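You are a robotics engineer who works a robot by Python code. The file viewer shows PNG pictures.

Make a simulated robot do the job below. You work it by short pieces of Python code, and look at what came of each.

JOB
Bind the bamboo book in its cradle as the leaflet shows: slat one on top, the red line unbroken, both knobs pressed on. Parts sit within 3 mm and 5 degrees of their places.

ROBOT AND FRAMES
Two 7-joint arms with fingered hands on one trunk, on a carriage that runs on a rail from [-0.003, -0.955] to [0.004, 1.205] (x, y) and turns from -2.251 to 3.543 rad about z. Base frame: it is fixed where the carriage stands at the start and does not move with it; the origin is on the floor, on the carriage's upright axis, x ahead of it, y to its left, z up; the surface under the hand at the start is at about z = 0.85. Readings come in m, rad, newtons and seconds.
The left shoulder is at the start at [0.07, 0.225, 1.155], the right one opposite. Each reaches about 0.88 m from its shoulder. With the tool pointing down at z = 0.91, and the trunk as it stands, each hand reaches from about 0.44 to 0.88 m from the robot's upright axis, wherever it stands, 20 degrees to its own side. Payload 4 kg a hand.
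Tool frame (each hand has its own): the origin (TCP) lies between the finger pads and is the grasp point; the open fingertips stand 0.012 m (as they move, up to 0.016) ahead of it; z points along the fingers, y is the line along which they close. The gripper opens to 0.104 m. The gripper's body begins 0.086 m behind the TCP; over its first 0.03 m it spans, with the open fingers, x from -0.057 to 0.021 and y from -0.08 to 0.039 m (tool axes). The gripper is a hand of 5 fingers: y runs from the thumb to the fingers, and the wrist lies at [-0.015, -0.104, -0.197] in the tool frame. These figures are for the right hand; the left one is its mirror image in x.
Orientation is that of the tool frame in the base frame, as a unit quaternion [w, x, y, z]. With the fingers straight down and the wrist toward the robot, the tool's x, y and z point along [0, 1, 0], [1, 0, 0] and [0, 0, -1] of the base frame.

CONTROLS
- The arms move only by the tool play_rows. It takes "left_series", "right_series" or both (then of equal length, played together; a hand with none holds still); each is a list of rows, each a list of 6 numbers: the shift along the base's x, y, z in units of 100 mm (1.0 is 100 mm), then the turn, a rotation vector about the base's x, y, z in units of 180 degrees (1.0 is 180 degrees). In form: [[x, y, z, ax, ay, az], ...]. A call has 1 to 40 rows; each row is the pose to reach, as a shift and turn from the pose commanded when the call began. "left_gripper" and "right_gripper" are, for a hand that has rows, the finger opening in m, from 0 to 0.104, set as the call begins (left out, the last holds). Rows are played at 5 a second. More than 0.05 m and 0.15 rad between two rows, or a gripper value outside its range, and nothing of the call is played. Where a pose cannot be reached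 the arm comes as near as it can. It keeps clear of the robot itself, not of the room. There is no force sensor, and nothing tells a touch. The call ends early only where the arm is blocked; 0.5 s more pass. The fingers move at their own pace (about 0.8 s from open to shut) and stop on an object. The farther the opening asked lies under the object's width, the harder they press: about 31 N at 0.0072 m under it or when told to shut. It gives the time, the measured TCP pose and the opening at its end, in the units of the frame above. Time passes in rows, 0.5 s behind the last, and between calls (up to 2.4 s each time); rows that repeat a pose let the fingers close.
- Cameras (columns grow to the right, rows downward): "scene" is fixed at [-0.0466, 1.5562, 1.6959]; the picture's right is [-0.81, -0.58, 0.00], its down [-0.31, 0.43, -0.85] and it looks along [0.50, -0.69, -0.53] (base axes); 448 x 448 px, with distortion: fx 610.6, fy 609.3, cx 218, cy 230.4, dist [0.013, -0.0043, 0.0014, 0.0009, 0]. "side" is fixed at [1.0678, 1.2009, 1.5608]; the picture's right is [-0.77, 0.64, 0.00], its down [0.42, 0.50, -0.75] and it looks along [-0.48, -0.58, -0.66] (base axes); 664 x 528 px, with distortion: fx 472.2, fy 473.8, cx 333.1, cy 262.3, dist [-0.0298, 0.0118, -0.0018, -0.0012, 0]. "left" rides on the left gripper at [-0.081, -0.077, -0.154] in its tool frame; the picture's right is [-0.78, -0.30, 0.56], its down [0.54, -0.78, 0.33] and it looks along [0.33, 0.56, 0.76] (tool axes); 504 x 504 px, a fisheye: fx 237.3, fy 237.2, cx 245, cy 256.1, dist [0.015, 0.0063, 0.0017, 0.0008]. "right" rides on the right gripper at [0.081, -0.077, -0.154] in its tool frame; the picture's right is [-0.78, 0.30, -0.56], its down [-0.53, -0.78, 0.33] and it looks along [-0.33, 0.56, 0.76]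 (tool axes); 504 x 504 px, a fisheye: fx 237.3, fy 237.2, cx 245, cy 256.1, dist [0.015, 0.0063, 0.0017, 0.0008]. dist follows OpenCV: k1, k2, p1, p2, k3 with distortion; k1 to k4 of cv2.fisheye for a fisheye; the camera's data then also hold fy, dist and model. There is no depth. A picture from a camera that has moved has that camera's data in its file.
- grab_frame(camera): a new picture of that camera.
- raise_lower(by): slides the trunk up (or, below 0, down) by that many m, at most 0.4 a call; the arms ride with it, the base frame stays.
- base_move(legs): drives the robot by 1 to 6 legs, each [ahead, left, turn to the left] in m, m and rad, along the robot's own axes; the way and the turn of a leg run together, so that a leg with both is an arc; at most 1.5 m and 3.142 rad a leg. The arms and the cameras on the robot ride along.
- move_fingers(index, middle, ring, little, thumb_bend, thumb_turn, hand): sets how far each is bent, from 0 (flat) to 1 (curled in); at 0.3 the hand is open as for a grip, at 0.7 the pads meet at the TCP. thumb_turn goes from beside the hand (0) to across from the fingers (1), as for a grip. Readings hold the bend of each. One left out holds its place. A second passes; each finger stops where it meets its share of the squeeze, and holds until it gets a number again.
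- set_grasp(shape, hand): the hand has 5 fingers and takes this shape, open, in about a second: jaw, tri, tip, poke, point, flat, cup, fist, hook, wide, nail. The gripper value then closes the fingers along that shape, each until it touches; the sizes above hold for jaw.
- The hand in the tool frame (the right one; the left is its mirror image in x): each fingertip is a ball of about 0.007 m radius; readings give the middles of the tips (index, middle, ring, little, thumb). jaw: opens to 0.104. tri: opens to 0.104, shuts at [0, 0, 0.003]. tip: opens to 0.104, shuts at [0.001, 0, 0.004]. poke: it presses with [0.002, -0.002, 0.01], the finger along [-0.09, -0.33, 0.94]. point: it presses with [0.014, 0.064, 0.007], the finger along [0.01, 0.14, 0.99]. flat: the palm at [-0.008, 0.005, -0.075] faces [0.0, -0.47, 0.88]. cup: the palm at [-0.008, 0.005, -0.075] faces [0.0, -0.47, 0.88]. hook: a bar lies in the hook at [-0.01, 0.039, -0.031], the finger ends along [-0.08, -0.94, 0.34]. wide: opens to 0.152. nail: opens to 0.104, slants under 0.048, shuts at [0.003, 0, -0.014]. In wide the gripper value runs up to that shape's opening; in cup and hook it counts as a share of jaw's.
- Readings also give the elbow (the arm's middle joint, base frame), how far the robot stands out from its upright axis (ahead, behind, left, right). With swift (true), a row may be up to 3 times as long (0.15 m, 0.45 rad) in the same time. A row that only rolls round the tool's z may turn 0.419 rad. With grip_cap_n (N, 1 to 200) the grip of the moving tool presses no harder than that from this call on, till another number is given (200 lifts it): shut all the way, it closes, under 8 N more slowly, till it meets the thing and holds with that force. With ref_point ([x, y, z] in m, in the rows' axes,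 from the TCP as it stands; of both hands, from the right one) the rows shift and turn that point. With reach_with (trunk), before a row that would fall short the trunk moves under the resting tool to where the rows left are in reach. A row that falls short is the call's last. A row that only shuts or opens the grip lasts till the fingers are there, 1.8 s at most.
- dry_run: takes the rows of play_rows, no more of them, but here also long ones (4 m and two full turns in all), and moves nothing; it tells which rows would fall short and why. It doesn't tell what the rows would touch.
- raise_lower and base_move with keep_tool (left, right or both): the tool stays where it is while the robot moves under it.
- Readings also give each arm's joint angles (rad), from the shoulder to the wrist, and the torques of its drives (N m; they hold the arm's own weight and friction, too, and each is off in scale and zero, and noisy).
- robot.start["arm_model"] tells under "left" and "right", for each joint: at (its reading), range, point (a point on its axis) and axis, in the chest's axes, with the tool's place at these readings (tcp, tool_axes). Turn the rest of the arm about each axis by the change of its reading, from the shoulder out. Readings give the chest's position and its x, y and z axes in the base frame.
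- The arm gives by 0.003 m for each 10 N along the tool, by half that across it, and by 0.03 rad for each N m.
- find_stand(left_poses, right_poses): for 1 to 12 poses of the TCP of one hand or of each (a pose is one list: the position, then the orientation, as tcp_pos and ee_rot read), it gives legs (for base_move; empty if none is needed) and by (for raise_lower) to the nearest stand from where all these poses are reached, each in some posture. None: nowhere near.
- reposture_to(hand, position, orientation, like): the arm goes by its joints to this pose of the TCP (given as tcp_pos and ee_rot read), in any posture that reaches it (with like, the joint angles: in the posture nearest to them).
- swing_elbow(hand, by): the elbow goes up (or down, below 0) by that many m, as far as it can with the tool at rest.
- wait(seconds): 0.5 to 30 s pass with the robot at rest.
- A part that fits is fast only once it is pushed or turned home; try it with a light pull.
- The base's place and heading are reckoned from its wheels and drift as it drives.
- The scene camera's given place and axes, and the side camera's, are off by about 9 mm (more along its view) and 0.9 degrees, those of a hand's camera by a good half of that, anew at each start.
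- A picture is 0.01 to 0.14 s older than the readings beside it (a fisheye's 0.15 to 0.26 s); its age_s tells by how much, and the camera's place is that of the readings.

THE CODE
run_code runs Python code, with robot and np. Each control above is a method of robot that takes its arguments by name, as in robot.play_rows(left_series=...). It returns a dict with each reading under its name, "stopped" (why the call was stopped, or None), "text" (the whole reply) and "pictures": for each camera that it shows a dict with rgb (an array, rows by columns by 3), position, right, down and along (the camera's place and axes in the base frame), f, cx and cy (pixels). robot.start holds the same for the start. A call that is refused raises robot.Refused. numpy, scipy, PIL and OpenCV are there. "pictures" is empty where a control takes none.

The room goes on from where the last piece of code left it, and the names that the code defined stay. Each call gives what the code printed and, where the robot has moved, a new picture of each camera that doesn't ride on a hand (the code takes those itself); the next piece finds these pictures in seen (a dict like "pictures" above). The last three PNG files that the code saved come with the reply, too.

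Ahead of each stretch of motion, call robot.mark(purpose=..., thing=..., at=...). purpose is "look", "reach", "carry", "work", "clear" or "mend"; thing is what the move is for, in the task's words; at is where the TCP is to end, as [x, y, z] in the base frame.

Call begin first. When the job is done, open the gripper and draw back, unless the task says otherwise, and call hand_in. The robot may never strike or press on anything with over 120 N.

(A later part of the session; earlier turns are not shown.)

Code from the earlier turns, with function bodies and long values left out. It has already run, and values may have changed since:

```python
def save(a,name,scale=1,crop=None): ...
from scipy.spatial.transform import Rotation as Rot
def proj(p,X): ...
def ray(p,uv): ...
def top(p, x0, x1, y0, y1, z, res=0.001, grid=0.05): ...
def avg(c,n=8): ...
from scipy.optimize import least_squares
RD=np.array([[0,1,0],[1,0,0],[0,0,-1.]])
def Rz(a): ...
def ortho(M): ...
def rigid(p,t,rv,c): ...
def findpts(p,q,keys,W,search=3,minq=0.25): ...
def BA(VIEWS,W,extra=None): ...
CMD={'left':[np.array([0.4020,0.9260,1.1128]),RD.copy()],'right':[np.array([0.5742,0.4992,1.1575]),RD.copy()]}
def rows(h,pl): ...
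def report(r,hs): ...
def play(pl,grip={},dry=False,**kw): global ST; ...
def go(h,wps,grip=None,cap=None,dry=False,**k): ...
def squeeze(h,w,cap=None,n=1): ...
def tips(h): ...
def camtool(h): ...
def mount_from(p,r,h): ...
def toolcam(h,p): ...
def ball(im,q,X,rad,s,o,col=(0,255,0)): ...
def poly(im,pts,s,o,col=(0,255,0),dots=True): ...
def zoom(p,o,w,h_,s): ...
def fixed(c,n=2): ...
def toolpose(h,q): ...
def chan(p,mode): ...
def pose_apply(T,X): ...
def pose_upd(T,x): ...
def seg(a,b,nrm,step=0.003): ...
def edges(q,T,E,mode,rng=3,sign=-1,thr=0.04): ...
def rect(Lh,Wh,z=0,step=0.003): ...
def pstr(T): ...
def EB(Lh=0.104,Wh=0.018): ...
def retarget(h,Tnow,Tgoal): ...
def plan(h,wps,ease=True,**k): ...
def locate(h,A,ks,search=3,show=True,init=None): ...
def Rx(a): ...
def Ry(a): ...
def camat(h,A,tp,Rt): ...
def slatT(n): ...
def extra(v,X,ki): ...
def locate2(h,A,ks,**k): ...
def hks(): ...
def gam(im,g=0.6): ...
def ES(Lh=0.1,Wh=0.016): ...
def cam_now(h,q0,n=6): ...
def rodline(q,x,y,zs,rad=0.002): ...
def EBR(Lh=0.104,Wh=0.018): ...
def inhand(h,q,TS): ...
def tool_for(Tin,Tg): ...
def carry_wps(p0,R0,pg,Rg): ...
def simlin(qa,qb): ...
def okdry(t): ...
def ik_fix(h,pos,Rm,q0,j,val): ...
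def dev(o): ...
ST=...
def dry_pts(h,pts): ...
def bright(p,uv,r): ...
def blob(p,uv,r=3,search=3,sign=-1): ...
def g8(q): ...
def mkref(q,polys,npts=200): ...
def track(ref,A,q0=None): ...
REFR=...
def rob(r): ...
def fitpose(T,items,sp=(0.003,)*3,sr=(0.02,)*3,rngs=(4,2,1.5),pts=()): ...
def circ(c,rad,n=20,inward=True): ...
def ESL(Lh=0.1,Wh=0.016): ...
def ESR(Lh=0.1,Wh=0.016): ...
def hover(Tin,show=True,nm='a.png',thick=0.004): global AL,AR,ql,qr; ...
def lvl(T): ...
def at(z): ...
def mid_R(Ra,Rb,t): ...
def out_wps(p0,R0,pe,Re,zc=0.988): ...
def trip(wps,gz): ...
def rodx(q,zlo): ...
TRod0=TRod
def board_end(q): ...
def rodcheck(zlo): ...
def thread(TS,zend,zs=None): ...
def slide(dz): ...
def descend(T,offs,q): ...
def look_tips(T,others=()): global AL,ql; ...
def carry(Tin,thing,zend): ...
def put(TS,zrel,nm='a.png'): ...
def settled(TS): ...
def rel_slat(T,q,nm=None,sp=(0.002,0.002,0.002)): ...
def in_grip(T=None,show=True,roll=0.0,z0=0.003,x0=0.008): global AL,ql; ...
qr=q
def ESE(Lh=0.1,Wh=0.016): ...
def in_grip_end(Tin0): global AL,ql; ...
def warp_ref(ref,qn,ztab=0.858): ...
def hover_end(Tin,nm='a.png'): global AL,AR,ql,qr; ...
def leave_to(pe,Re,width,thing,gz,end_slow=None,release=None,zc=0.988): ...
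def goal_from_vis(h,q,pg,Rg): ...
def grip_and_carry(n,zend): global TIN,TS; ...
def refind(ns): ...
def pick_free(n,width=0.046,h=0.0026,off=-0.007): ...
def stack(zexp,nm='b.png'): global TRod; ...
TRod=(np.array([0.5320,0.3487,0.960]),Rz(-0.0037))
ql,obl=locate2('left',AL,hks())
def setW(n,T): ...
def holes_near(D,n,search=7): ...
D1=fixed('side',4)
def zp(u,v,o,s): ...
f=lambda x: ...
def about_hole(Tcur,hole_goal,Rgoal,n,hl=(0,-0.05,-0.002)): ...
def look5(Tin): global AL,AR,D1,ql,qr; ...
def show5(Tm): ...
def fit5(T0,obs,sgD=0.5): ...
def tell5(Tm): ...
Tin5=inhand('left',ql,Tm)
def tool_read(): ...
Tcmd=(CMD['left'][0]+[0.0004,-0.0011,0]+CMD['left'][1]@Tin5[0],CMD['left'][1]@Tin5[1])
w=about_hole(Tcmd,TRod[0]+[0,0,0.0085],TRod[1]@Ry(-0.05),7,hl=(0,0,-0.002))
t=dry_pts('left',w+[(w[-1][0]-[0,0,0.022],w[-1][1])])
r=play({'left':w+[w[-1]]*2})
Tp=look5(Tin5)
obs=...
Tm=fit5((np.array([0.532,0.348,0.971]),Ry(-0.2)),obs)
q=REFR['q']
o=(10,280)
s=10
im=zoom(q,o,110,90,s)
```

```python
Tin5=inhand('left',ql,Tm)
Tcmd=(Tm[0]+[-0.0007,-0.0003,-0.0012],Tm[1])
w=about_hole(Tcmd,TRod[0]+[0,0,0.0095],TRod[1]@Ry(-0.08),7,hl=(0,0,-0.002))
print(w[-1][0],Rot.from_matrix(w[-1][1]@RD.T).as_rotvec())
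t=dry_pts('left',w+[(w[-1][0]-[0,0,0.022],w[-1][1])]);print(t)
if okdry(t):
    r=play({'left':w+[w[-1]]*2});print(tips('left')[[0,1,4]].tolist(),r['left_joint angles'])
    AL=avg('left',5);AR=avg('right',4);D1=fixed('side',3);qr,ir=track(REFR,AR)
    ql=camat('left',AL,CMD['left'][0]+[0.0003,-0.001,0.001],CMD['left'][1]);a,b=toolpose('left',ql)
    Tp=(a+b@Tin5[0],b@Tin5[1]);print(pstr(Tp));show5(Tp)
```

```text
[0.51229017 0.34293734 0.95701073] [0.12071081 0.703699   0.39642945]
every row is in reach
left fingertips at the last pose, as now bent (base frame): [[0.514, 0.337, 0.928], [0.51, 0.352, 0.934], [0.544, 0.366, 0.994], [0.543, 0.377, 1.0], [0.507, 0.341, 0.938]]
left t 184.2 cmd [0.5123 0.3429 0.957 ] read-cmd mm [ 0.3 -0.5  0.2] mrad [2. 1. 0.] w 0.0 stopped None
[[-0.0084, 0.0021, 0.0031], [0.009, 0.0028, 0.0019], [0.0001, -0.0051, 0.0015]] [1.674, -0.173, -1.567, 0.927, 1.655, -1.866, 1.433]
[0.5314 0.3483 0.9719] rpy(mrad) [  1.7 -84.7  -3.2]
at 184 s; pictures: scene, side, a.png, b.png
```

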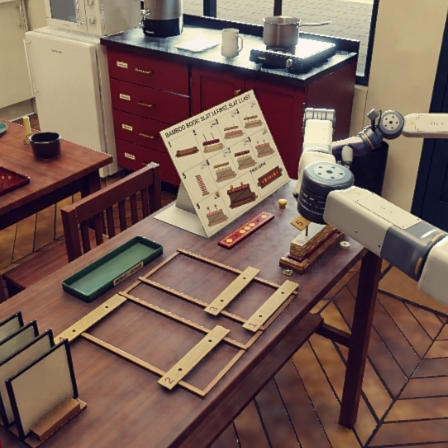

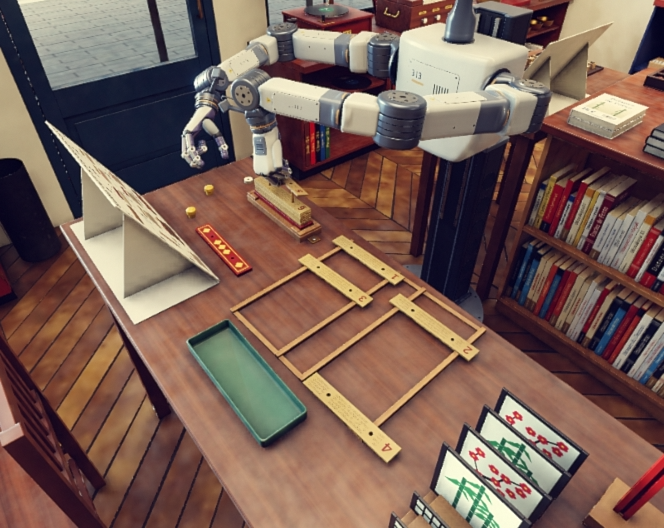

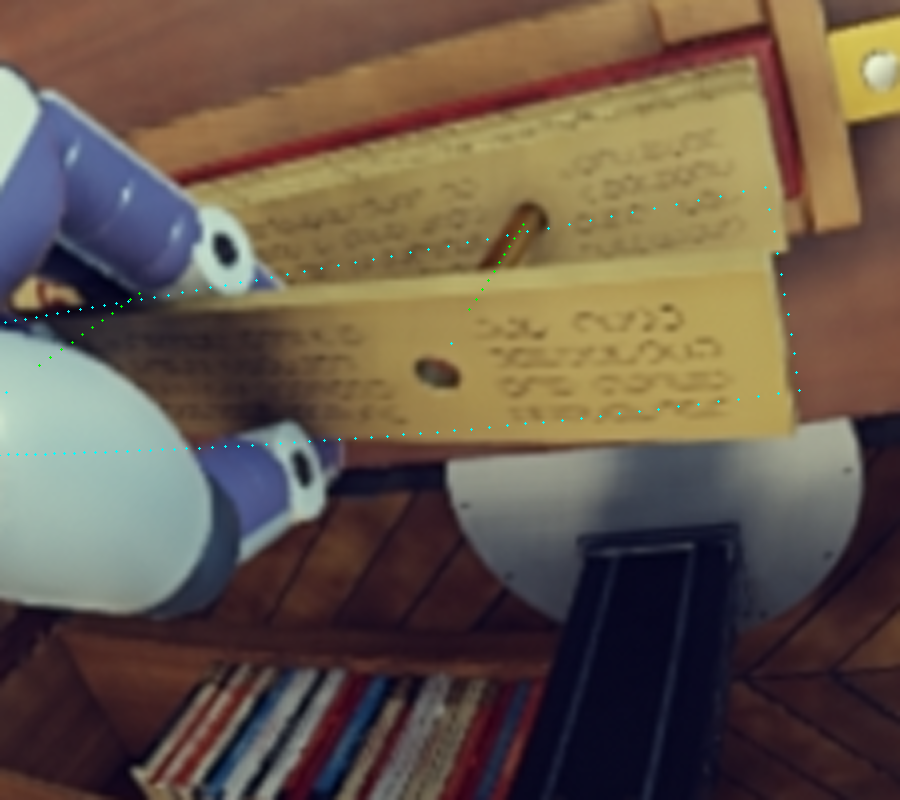

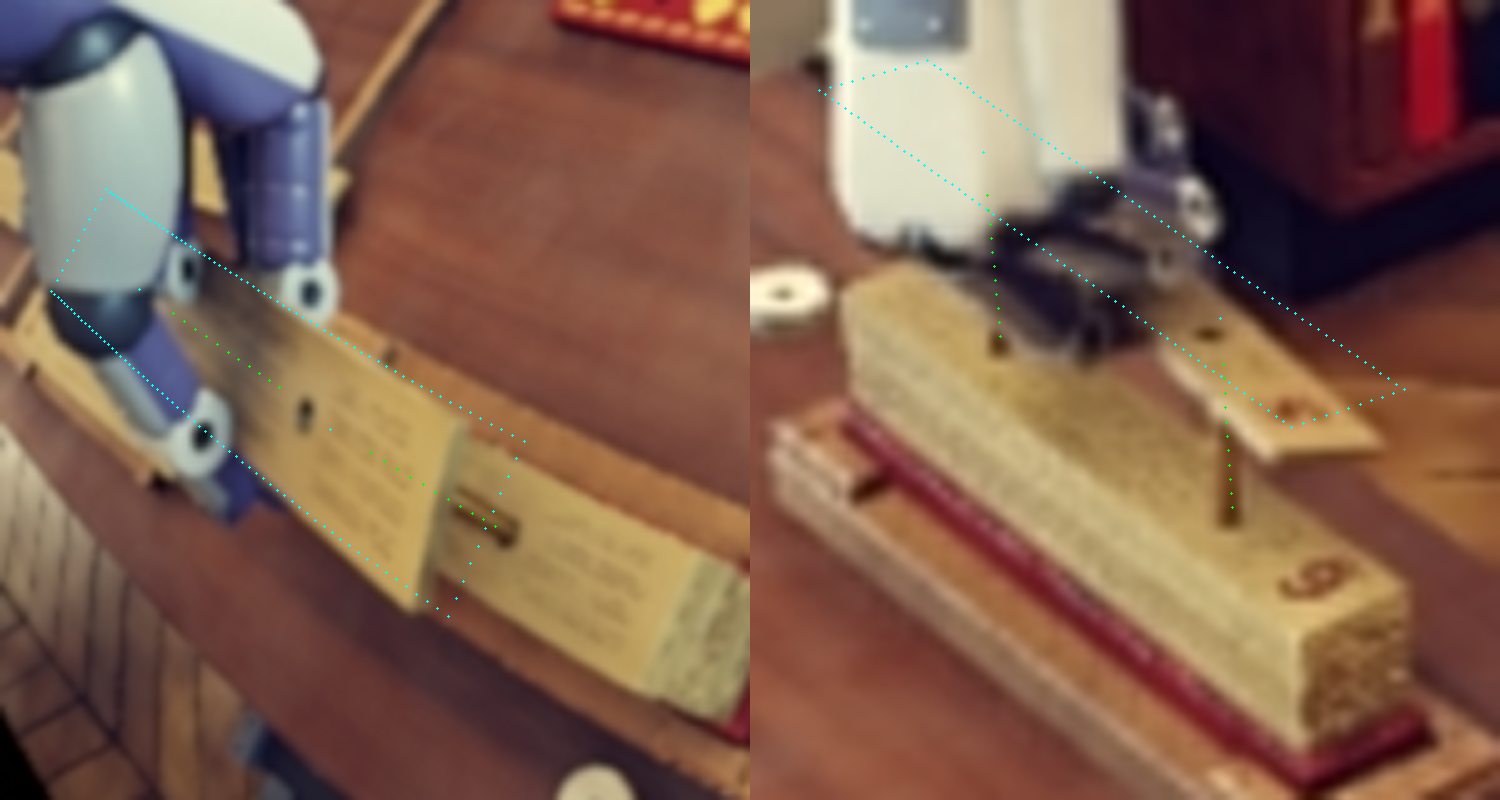

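```python
obs=[(ql,[0.016,-0.1,0],zp(775,270,(170,200),4)),(ql,[-0.016,-0.1,0],zp(793,432,(170,200),4)),(ql,[0,-0.05,0],zp(436,374,(170,200),4)),
     (qr,[0.016,-0.1,0],zp(455,425,(0,240),5)),(qr,[-0.016,-0.1,0],zp(410,610,(0,240),5)),(qr,[0,-0.05,0],zp(305,414,(0,240),5)),
     (D1,[0.016,0.1,0],zp(522,452,(245,150),10)),(D1,[-0.016,0.1,0],zp(633,441,(245,150),10)),(D1,[0,0.05,0],zp(459,333,(245,150),10))]
f=lambda x: np.concatenate([(proj(q,pose_apply(pose_upd(Tm,x),X))-uv)*(0.3 if q is ql else 1) for q,X,uv in obs])
x=least_squares(f,np.zeros(6),x_scale=0.01).x;Tm3=pose_upd(Tm,x);print(pstr(Tm3),f(x).round(1));tell5(Tm3)
a,b=toolpose('left',ql)
def tri2(l):
    A=np.zeros((3,3));B=np.zeros(3)
    for q,uv in l:
        d=ray(q,np.array([uv]))[0];d/=np.linalg.norm(d);Mx=np.eye(3)-np.outer(d,d);A+=Mx;B+=Mx@q['position']
    X=np.linalg.solve(A,B);return X,[np.linalg.norm(proj(q,X)-uv).round(2) for q,uv in l]
for nm,l in (('index PIP',[(ql,zp(225,250,(170,200),4)),(qr,zp(310,293,(0,240),5))]),('thumb IP',[(ql,zp(302,467,(170,200),4)),(qr,zp(203,435,(0,240),5))])):
    X,e=tri2(l);print(nm,'world',X.round(4),e,'tool',((X-a)@b*1000).round(1),'slat',((X-Tm3[0])@Tm3[1]*1000).round(1))
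print('slat in tool',((Tm3[0]-a)@b*1000).round(1),(Rot.from_matrix(b.T@Tm3[1]@RD).as_rotvec()).round(2))
show5(Tm3)
save(gam(zoom(qr,(0,270),80,90,11),0.6),'c.png')
```

```text
[0.533  0.3485 0.9737] rpy(mrad) [ -98.3 -327.5  -35.3] [-0.4 -0.8  0.1 -0.   0.1 -0.5 -0.2 -0.4 -0.2  0.5 -0.3  0.5 -0.1 -0.4
 -0.2  0.1 -0.2  0.1]
hole bottoms - rod tips mm R,L [[0.2, -0.3, 14.4], [4.9, -0.9, 5.4]]
tips in slat [[-24.0, -12.5, -15.6], [-26.8, 3.1, -8.2], [24.4, 12.1, 39.5], [26.1, 23.3, 46.4], [-27.9, -8.5, -5.8]]
index PIP world [0.5525 0.3331 0.9693] [np.float64(0.79), np.float64(0.46)] tool [-17.9  17.3 -34.4] slat [ 17.3 -14.  -11.9]
thumb IP world [0.5151 0.328  0.9778] [np.float64(0.59), np.float64(0.37)] tool [ -8.9 -15.7 -16.3] slat [-15.3 -21.7   7.5]
slat in tool [  3.4   7.3 -25.3] [-1.01 -0.27  0.45]
at 184 s; pictures: a.png, b.png, c.png
```

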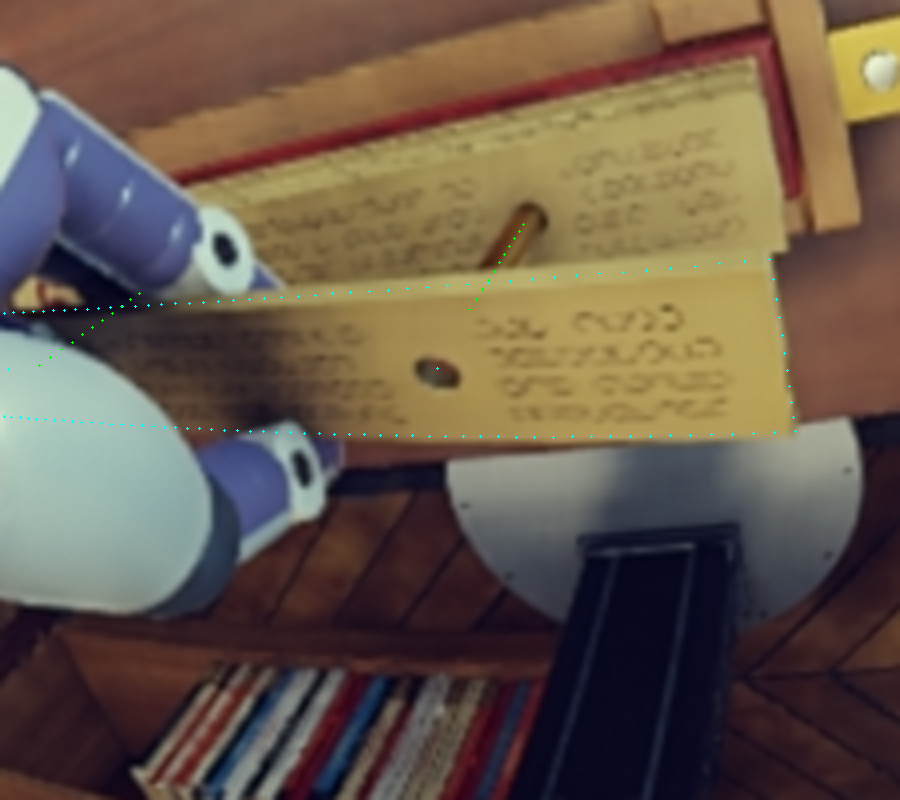

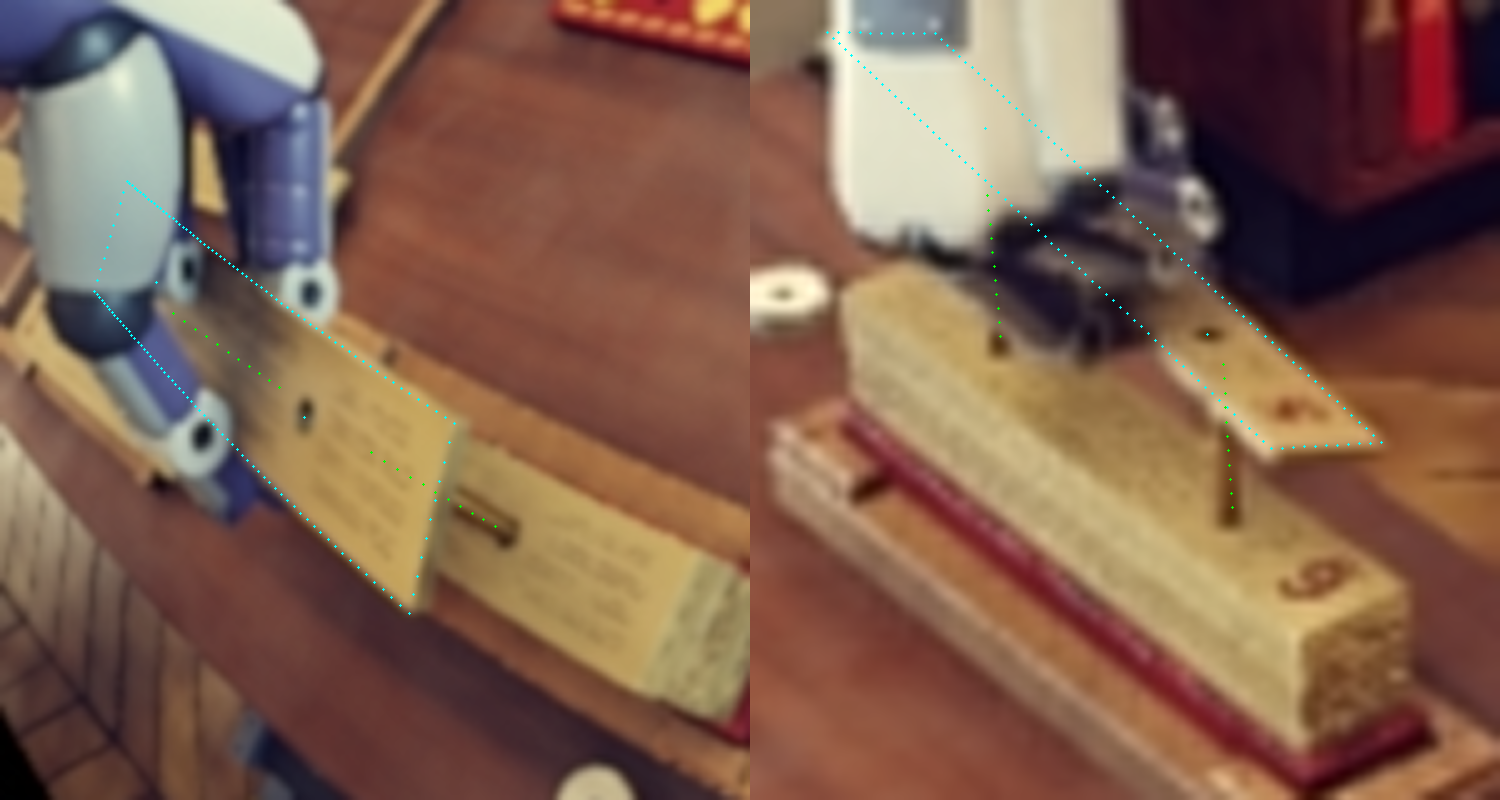

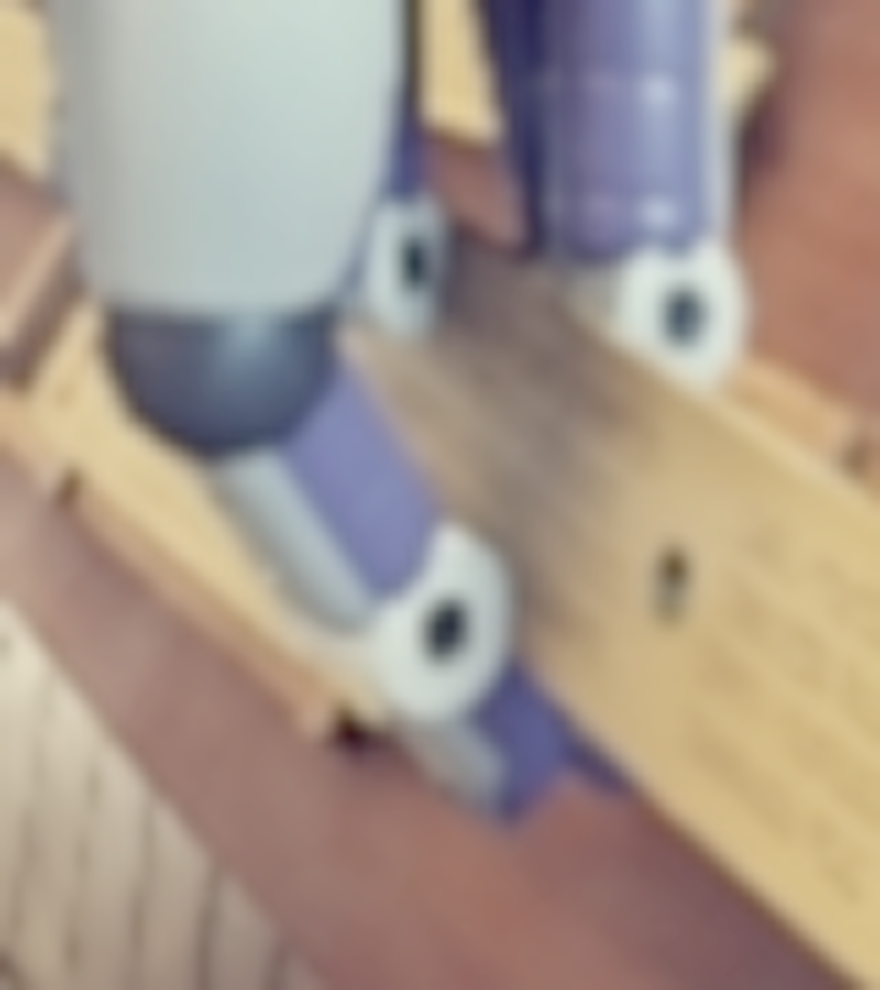

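```python
Tin5=inhand('left',ql,Tm3);u=Tin5[1][:,1];print('long axis in tool',u.round(3))
psi=0.045+np.arctan2(u[1],u[0]);Rf=Rz(psi)@RD
Rf=Rot.from_rotvec(np.array([1,0.045,0])*-(Rf@u)[2]).as_matrix()@Rf;print(psi,(Rf@u).round(3))
cs=np.array([0.690,0.637,0]);pf=cs-Rf@Tin5[0];pf[2]=0.8645
p0,R0=CMD['left']
wps=[(p0+[0.004,0,0.026],R0),(p0+[0.06,0.03,0.03],R0),(pf+[-0.02,-0.06,0.055],mid_R(R0,Rf,0.25)),(pf+[0,0,0.014],Rf),(pf,Rf)]
pl=plan('left',wps,vmax=0.028,acc=0.008,rnd=[0.012,0.03,0.03,0.007],slow=[(0,0.015,0.006),(-0.014,None,0.006)])
t=play({'left':list(pl)},dry=True);print(len(pl),t)
assert okdry(t)
robot.mark(purpose="mend",thing="slat 5, back onto the rack for a new grip",at=list(map(float,pf)))
r=play({'left':pl});print(tips('left')[[0,1,4]].tolist(),r['left_joint angles'])
AL=avg('left',4);ql=camat('left',AL,CMD['left'][0]+[0,-0.001,0.001],CMD['left'][1]);a,b=toolpose('left',ql)
Tp=(a+b@Tin5[0],b@Tin5[1]);print(pstr(Tp))
o=(120,170);im=zoom(ql,o,280,250,4);poly(im,proj(ql,pose_apply(Tp,rect(0.1,0.016))),4,o);save(im,'a.png')
D1=fixed('side',3);c=proj(D1,Tp[0]).astype(int);o=(c[0]-55,c[1]-55);im=zoom(D1,o,110,110,9);poly(im,proj(D1,pose_apply(Tp,rect(0.1,0.016))),9,o);save(im,'b.png')
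Ts=stack(0.9165,'d.png')
```

```text
long axis in tool [0.876 0.482 0.012]
0.5475597293473067 [-0.045  0.999  0.   ]
26 every row is in reach
left fingertips at the last pose, as now bent (base frame): [[0.691, 0.625, 0.86], [0.683, 0.64, 0.862], [0.668, 0.649, 0.93], [0.662, 0.659, 0.936], [0.681, 0.628, 0.862]]
left t 189.8 cmd [0.6855 0.6306 0.8645] read-cmd mm [-1.   0.6 -0.4] mrad [ 2.  3. -3.] w 0.0 stopped None
[[-0.0091, 0.0018, 0.0027], [0.0098, 0.0024, 0.003], [-0.0002, -0.0039, 0.0009]] [1.627, 0.496, -1.843, 1.415, 0.988, -1.321, 1.609]
[0.69   0.636  0.8909] rpy(mrad) [   23.3 -1035.7    40.9]
rods dx [(0.39, 22), (-0.16, 19)] board end (-1.88, 12) (179, 200, 0.055) stack top [0.5321 0.3483 0.9164] rpy(mrad) [16.  -0.  -6.5] [(124, 0.09)] expected 0.9165
TRod [0.5322 0.3487 0.96  ] rpy(mrad) [ 0.  0. -3.]
at 190 s; pictures: scene, side, a.png, b.png, d.png
```

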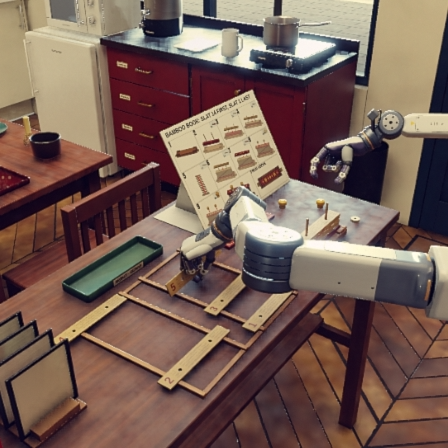

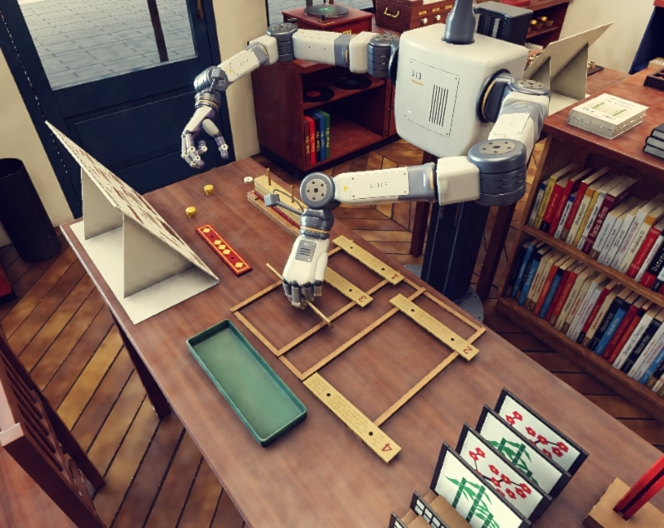

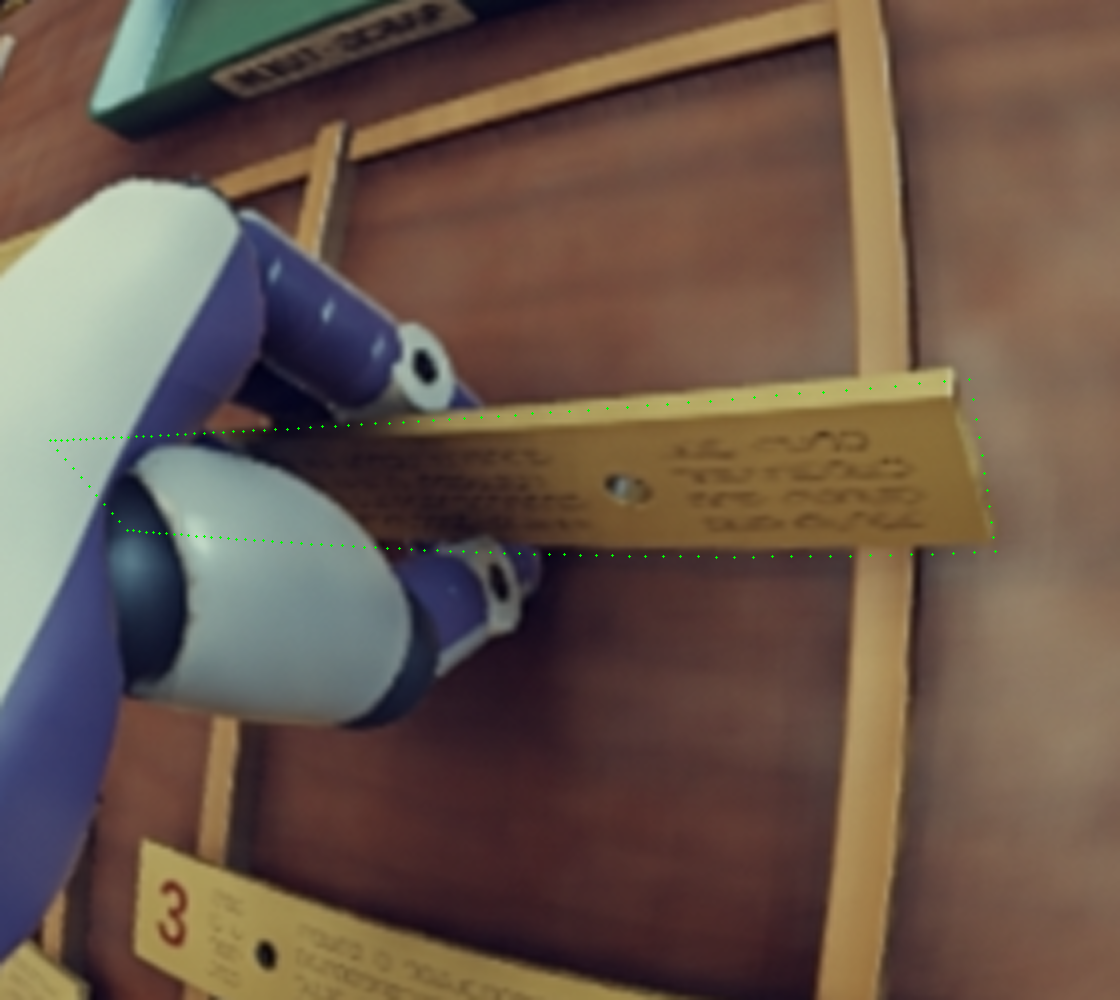

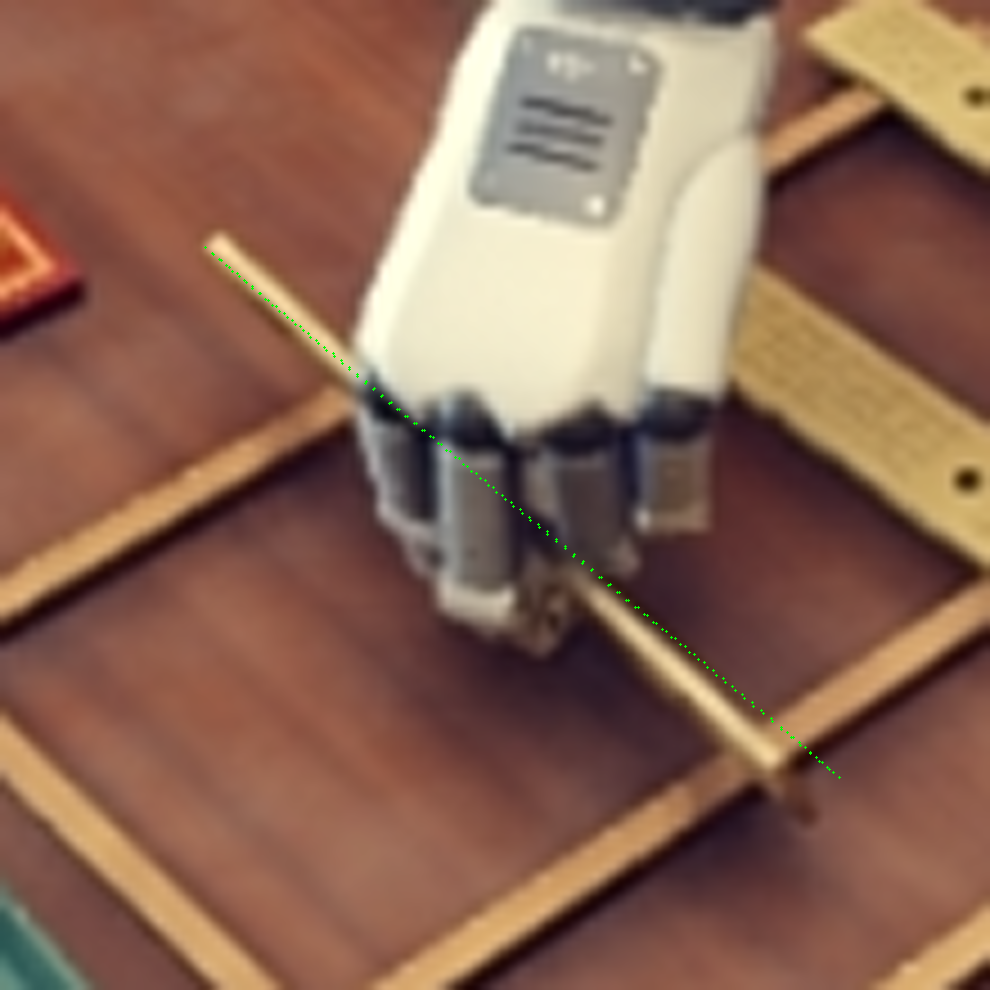

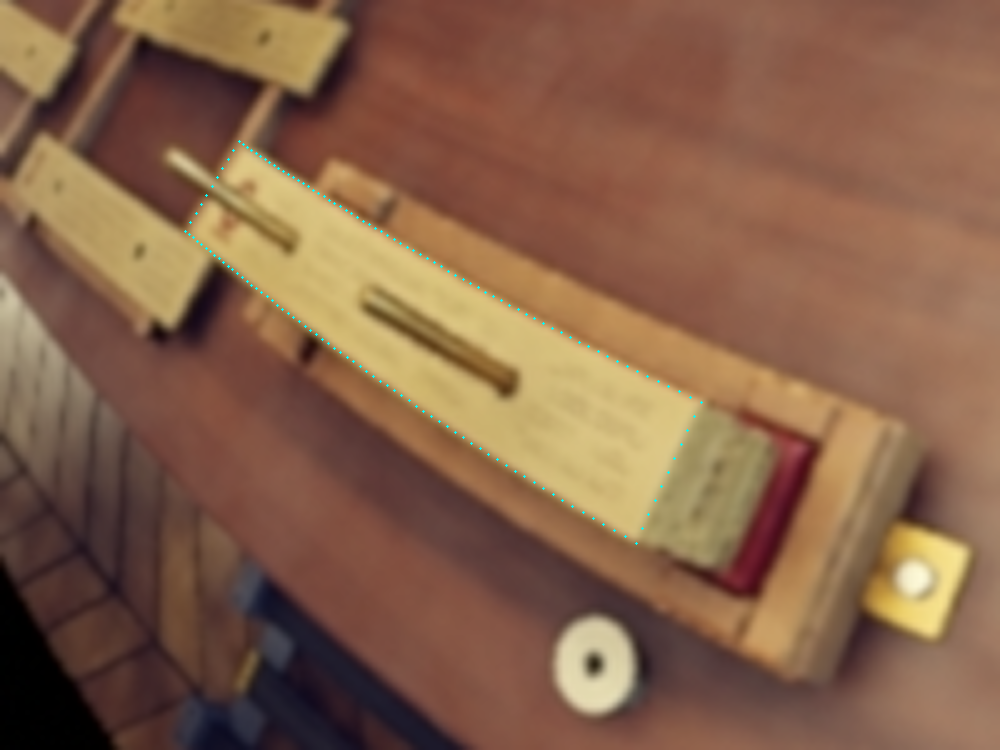

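```python
r=squeeze('left',0.014);print(tips('left')[[0,1,4]].tolist())
AL=avg('left',3);save(zoom(AL,(120,170),280,250,4),'a.png')
D1=fixed('side',2);save(zoom(D1,o,110,110,9),'b.png')
o=(c[0]-55,c[1]-55);save(zoom(D1,o,110,110,9),'b.png')
```

```text
left t 190.8 cmd [0.6855 0.6306 0.8645] read-cmd mm [-0.8  0.8 -0.3] mrad [ 2.  3. -3.] w 0.0152 stopped None
[[-0.0094, 0.0136, 0.004], [0.0079, 0.0142, 0.0044], [-0.0003, -0.0157, 0.0031]]
at 191 s; pictures: scene, side, a.png, b.png
```

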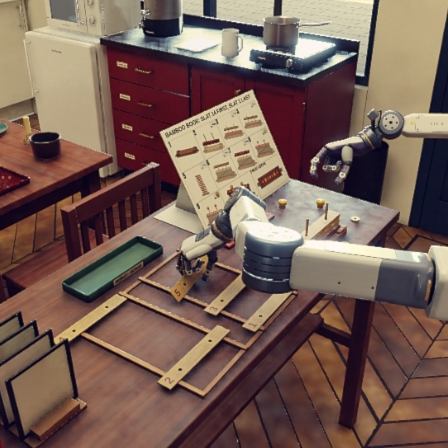

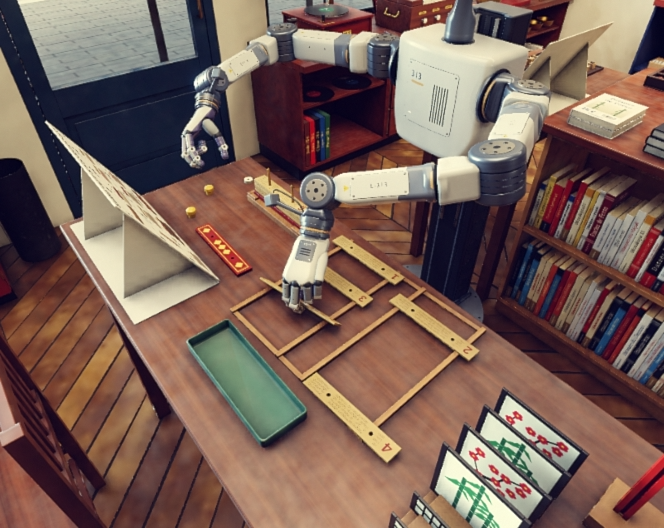

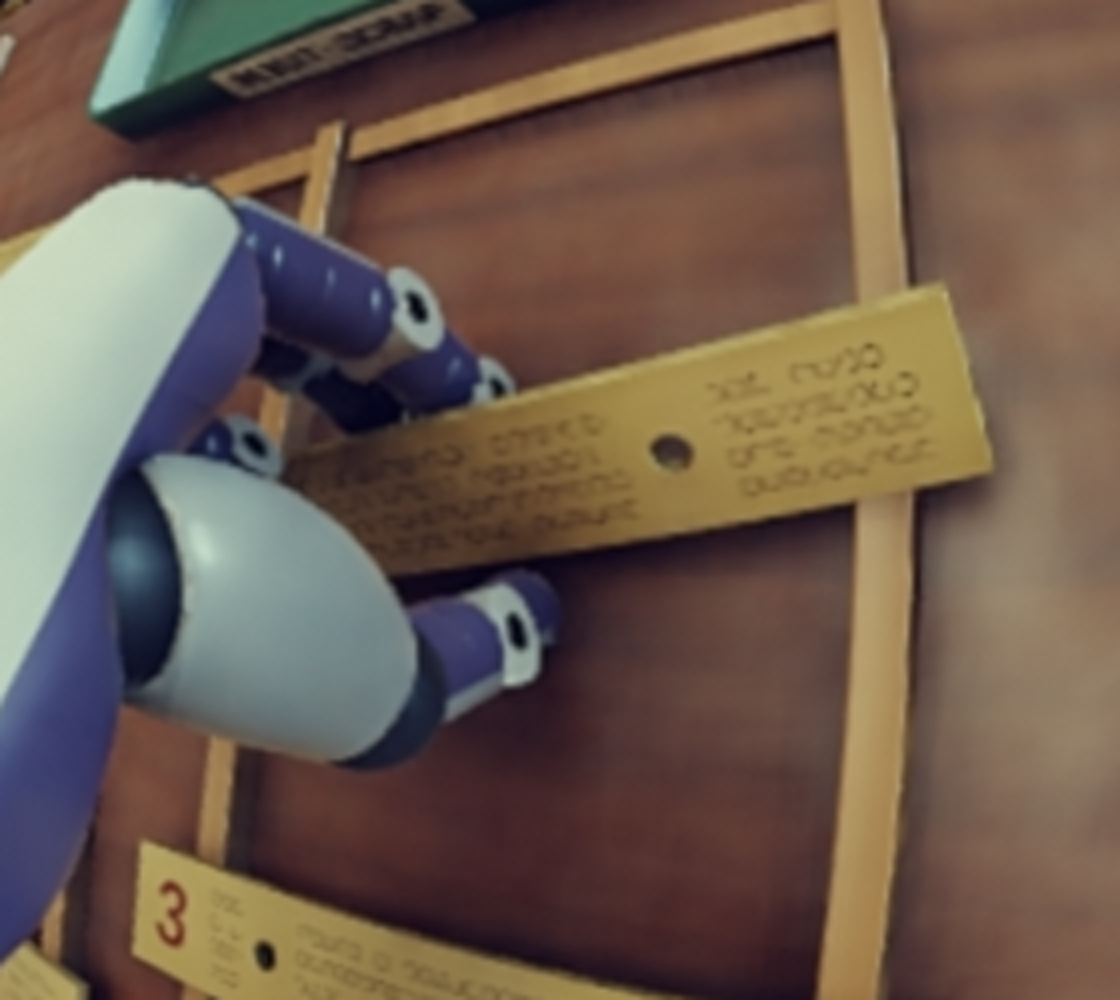

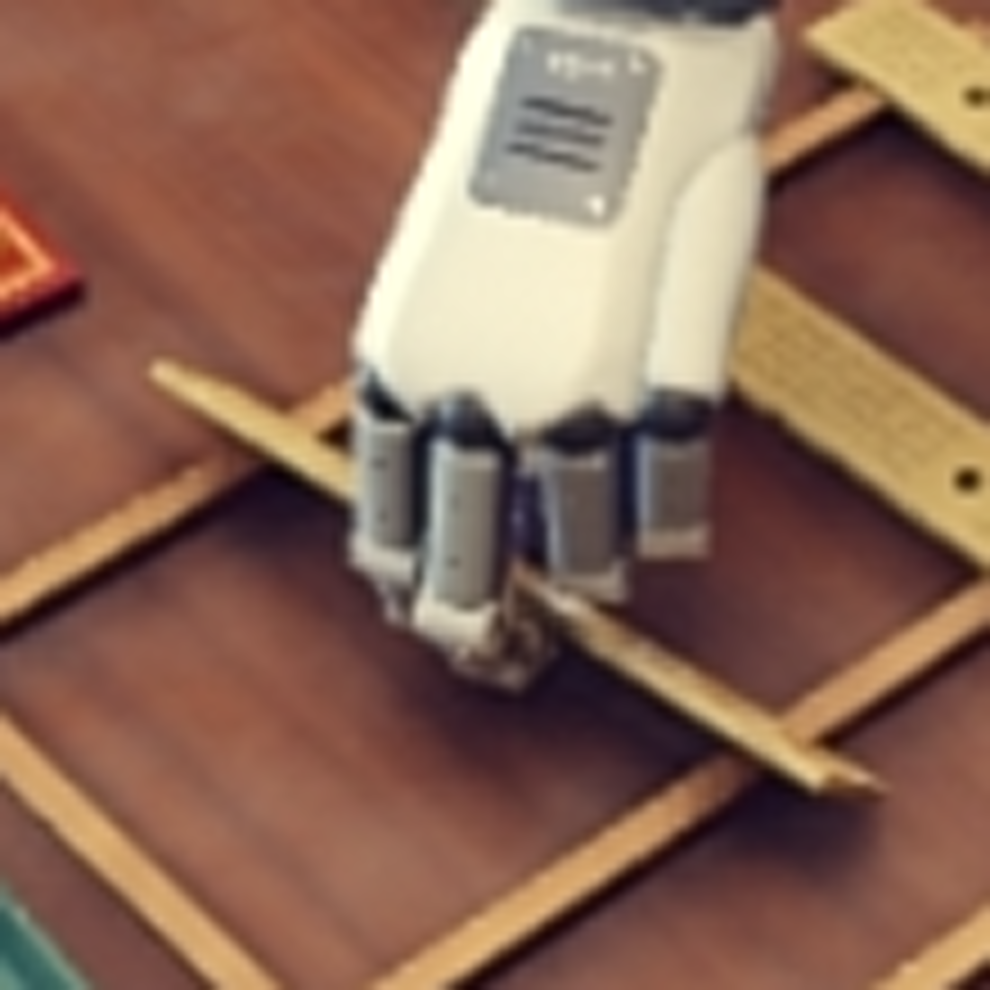

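```python
p0,R0=CMD['left'];Rn=Rz(0.2)@RD
w=[(p0+np.array([0.007,0.0,0.0007])*t,mid_R(R0,Rn,t)) for t in (0.05,0.25,0.55,0.85,1.0)]
r=play({'left':w},{'left':0.058});print(tips('left')[[0,1,4]].tolist())
AL=avg('left',4);ql,ob=locate2('left',AL,hks());save(zoom(AL,(120,170),280,250,4),'a.png')
D1=fixed('side',3);save(top(D1,0.60,0.82,0.48,0.80,0.8624,res=0.0003),'b.png')
```

```text
left t 192.4 cmd [0.6925 0.6306 0.8652] read-cmd mm [ 0.1 -1.2 -1.1] mrad [ 2. -1.  3.] w 0.0567 stopped None
[[-0.0091, 0.0367, 0.0035], [0.0079, 0.036, 0.0031], [0.0004, -0.0369, 0.0021]]
loc left 4 err 0.30 vis-cmd mm [-0.7 -1.  -2.1] mrad [-3.1 -0.3  1.9]
at 192 s; pictures: scene, side, a.png, b.png
```

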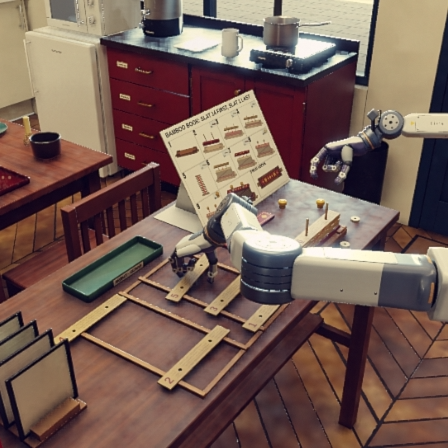

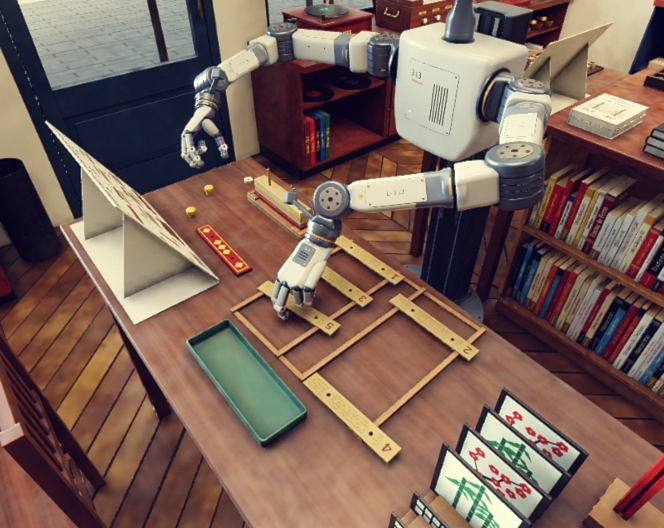

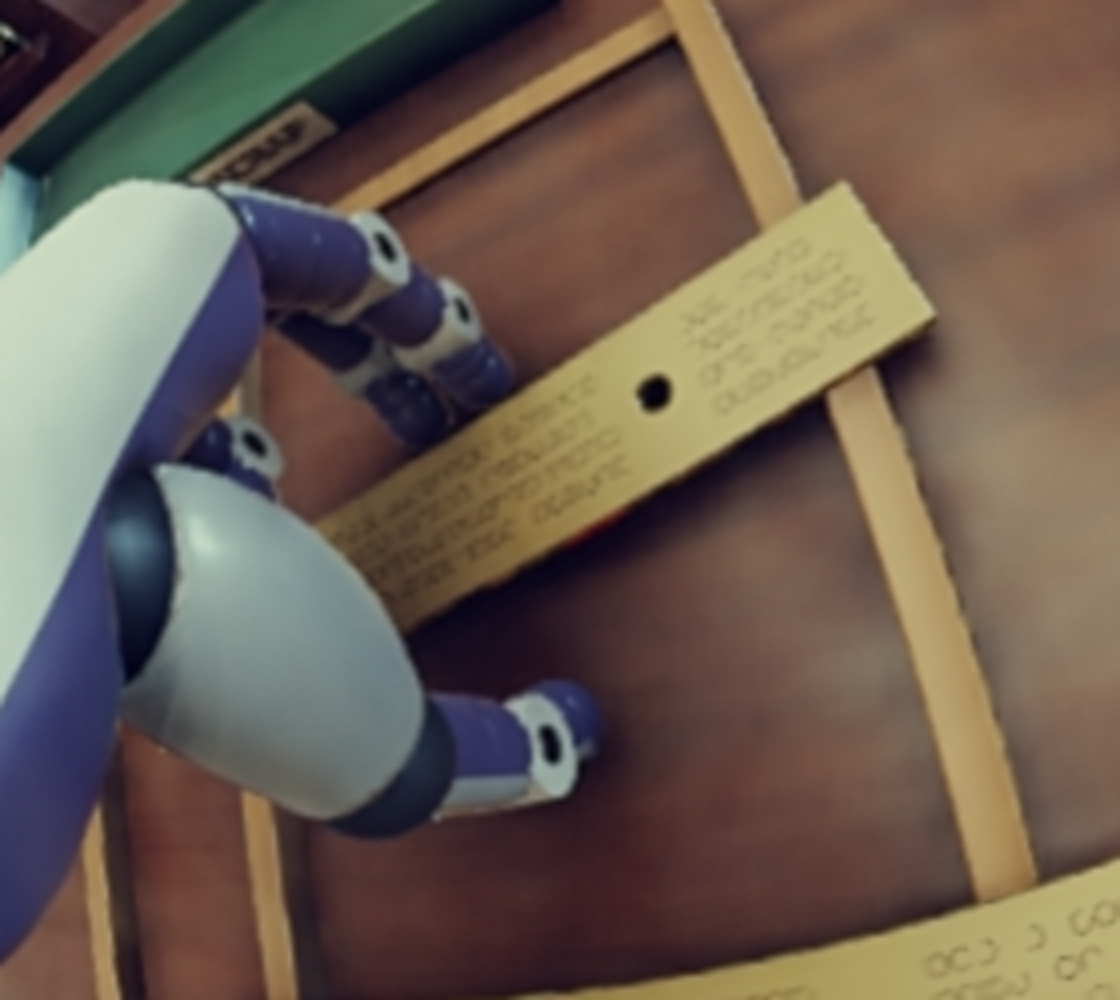

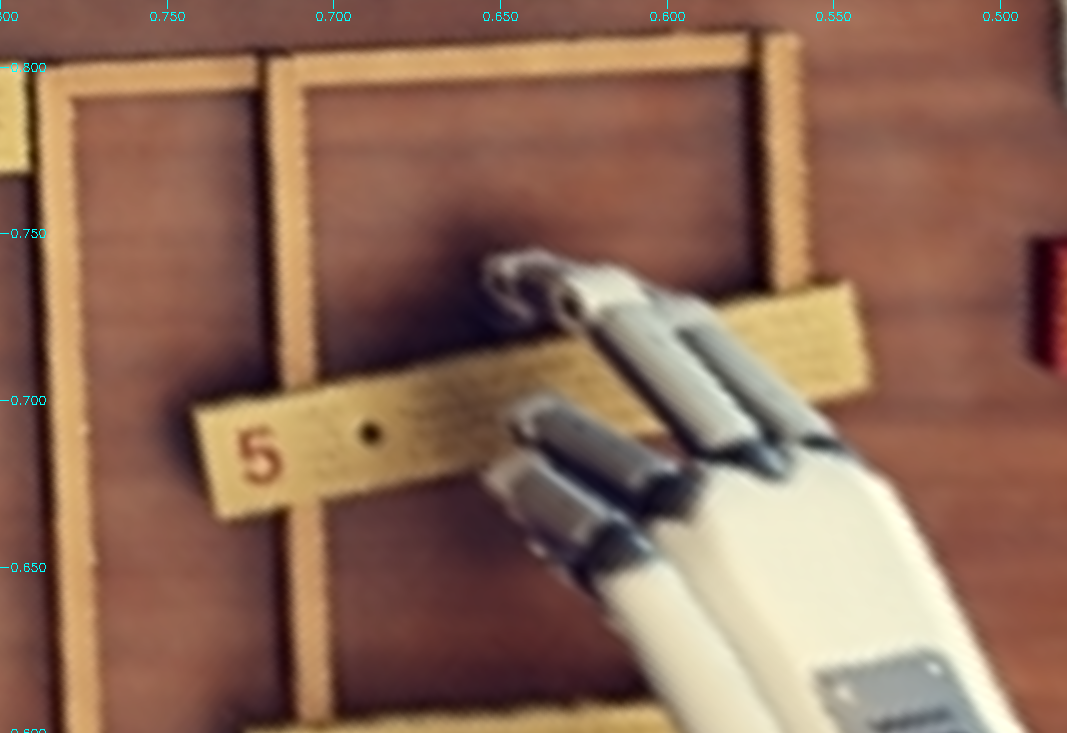

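```python
T0=(np.array([0.700,0.640,0.8624]),Rz(0.2))
T5=rel_slat(T0,ql,None,sp=(0.004,0.004,0.002));T5=rel_slat(T5,ql,'a.png')
print('TRod0',pstr(TRod0),'TRod',pstr(TRod))
qq,inf=track(REFR,avg('right',6));print(inf,rodx(qq,0.9165),board_end(qq),board_end(REFR['q']),rodx(REFR['q'],0.9165))
o=(90,335);ims=[]
for q_ in (REFR['q'],qq):
    im=zoom(q_,o,100,75,9);Tb=(np.array([TRod0[0][0],TRod0[0][1],0.8785]),TRod0[1]);poly(im,proj(q_,pose_apply(Tb,rect(0.104,0.018))),9,o);ims.append(im)
save(np.hstack(ims),'b.png')
```

```text
seen [0.6992 0.6393 0.863 ] rpy(mrad) [  0.2  -1.9 196.9] diff mm [-0.8 -0.7  0.6] [(58, 0.1), (20, 0.12)]
seen [0.6992 0.6394 0.863 ] rpy(mrad) [  0.4  -3.4 196.9] diff mm [ 0.  0. -0.] [(58, 0.09), (20, 0.12)]
TRod0 [0.5324 0.3487 0.96  ] rpy(mrad) [  0.   0. -10.] TRod [0.5322 0.3487 0.96  ] rpy(mrad) [ 0.  0. -3.]
(183, 200, 0.061) [(0.36, 22), (-0.03, 18)] [(-1.68, 12), (-1.5, 27)] [(-0.38, 12), (0.88, 24)] [(0.07, 22), (0.64, 14)]
at 192 s; pictures: a.png, b.png
```

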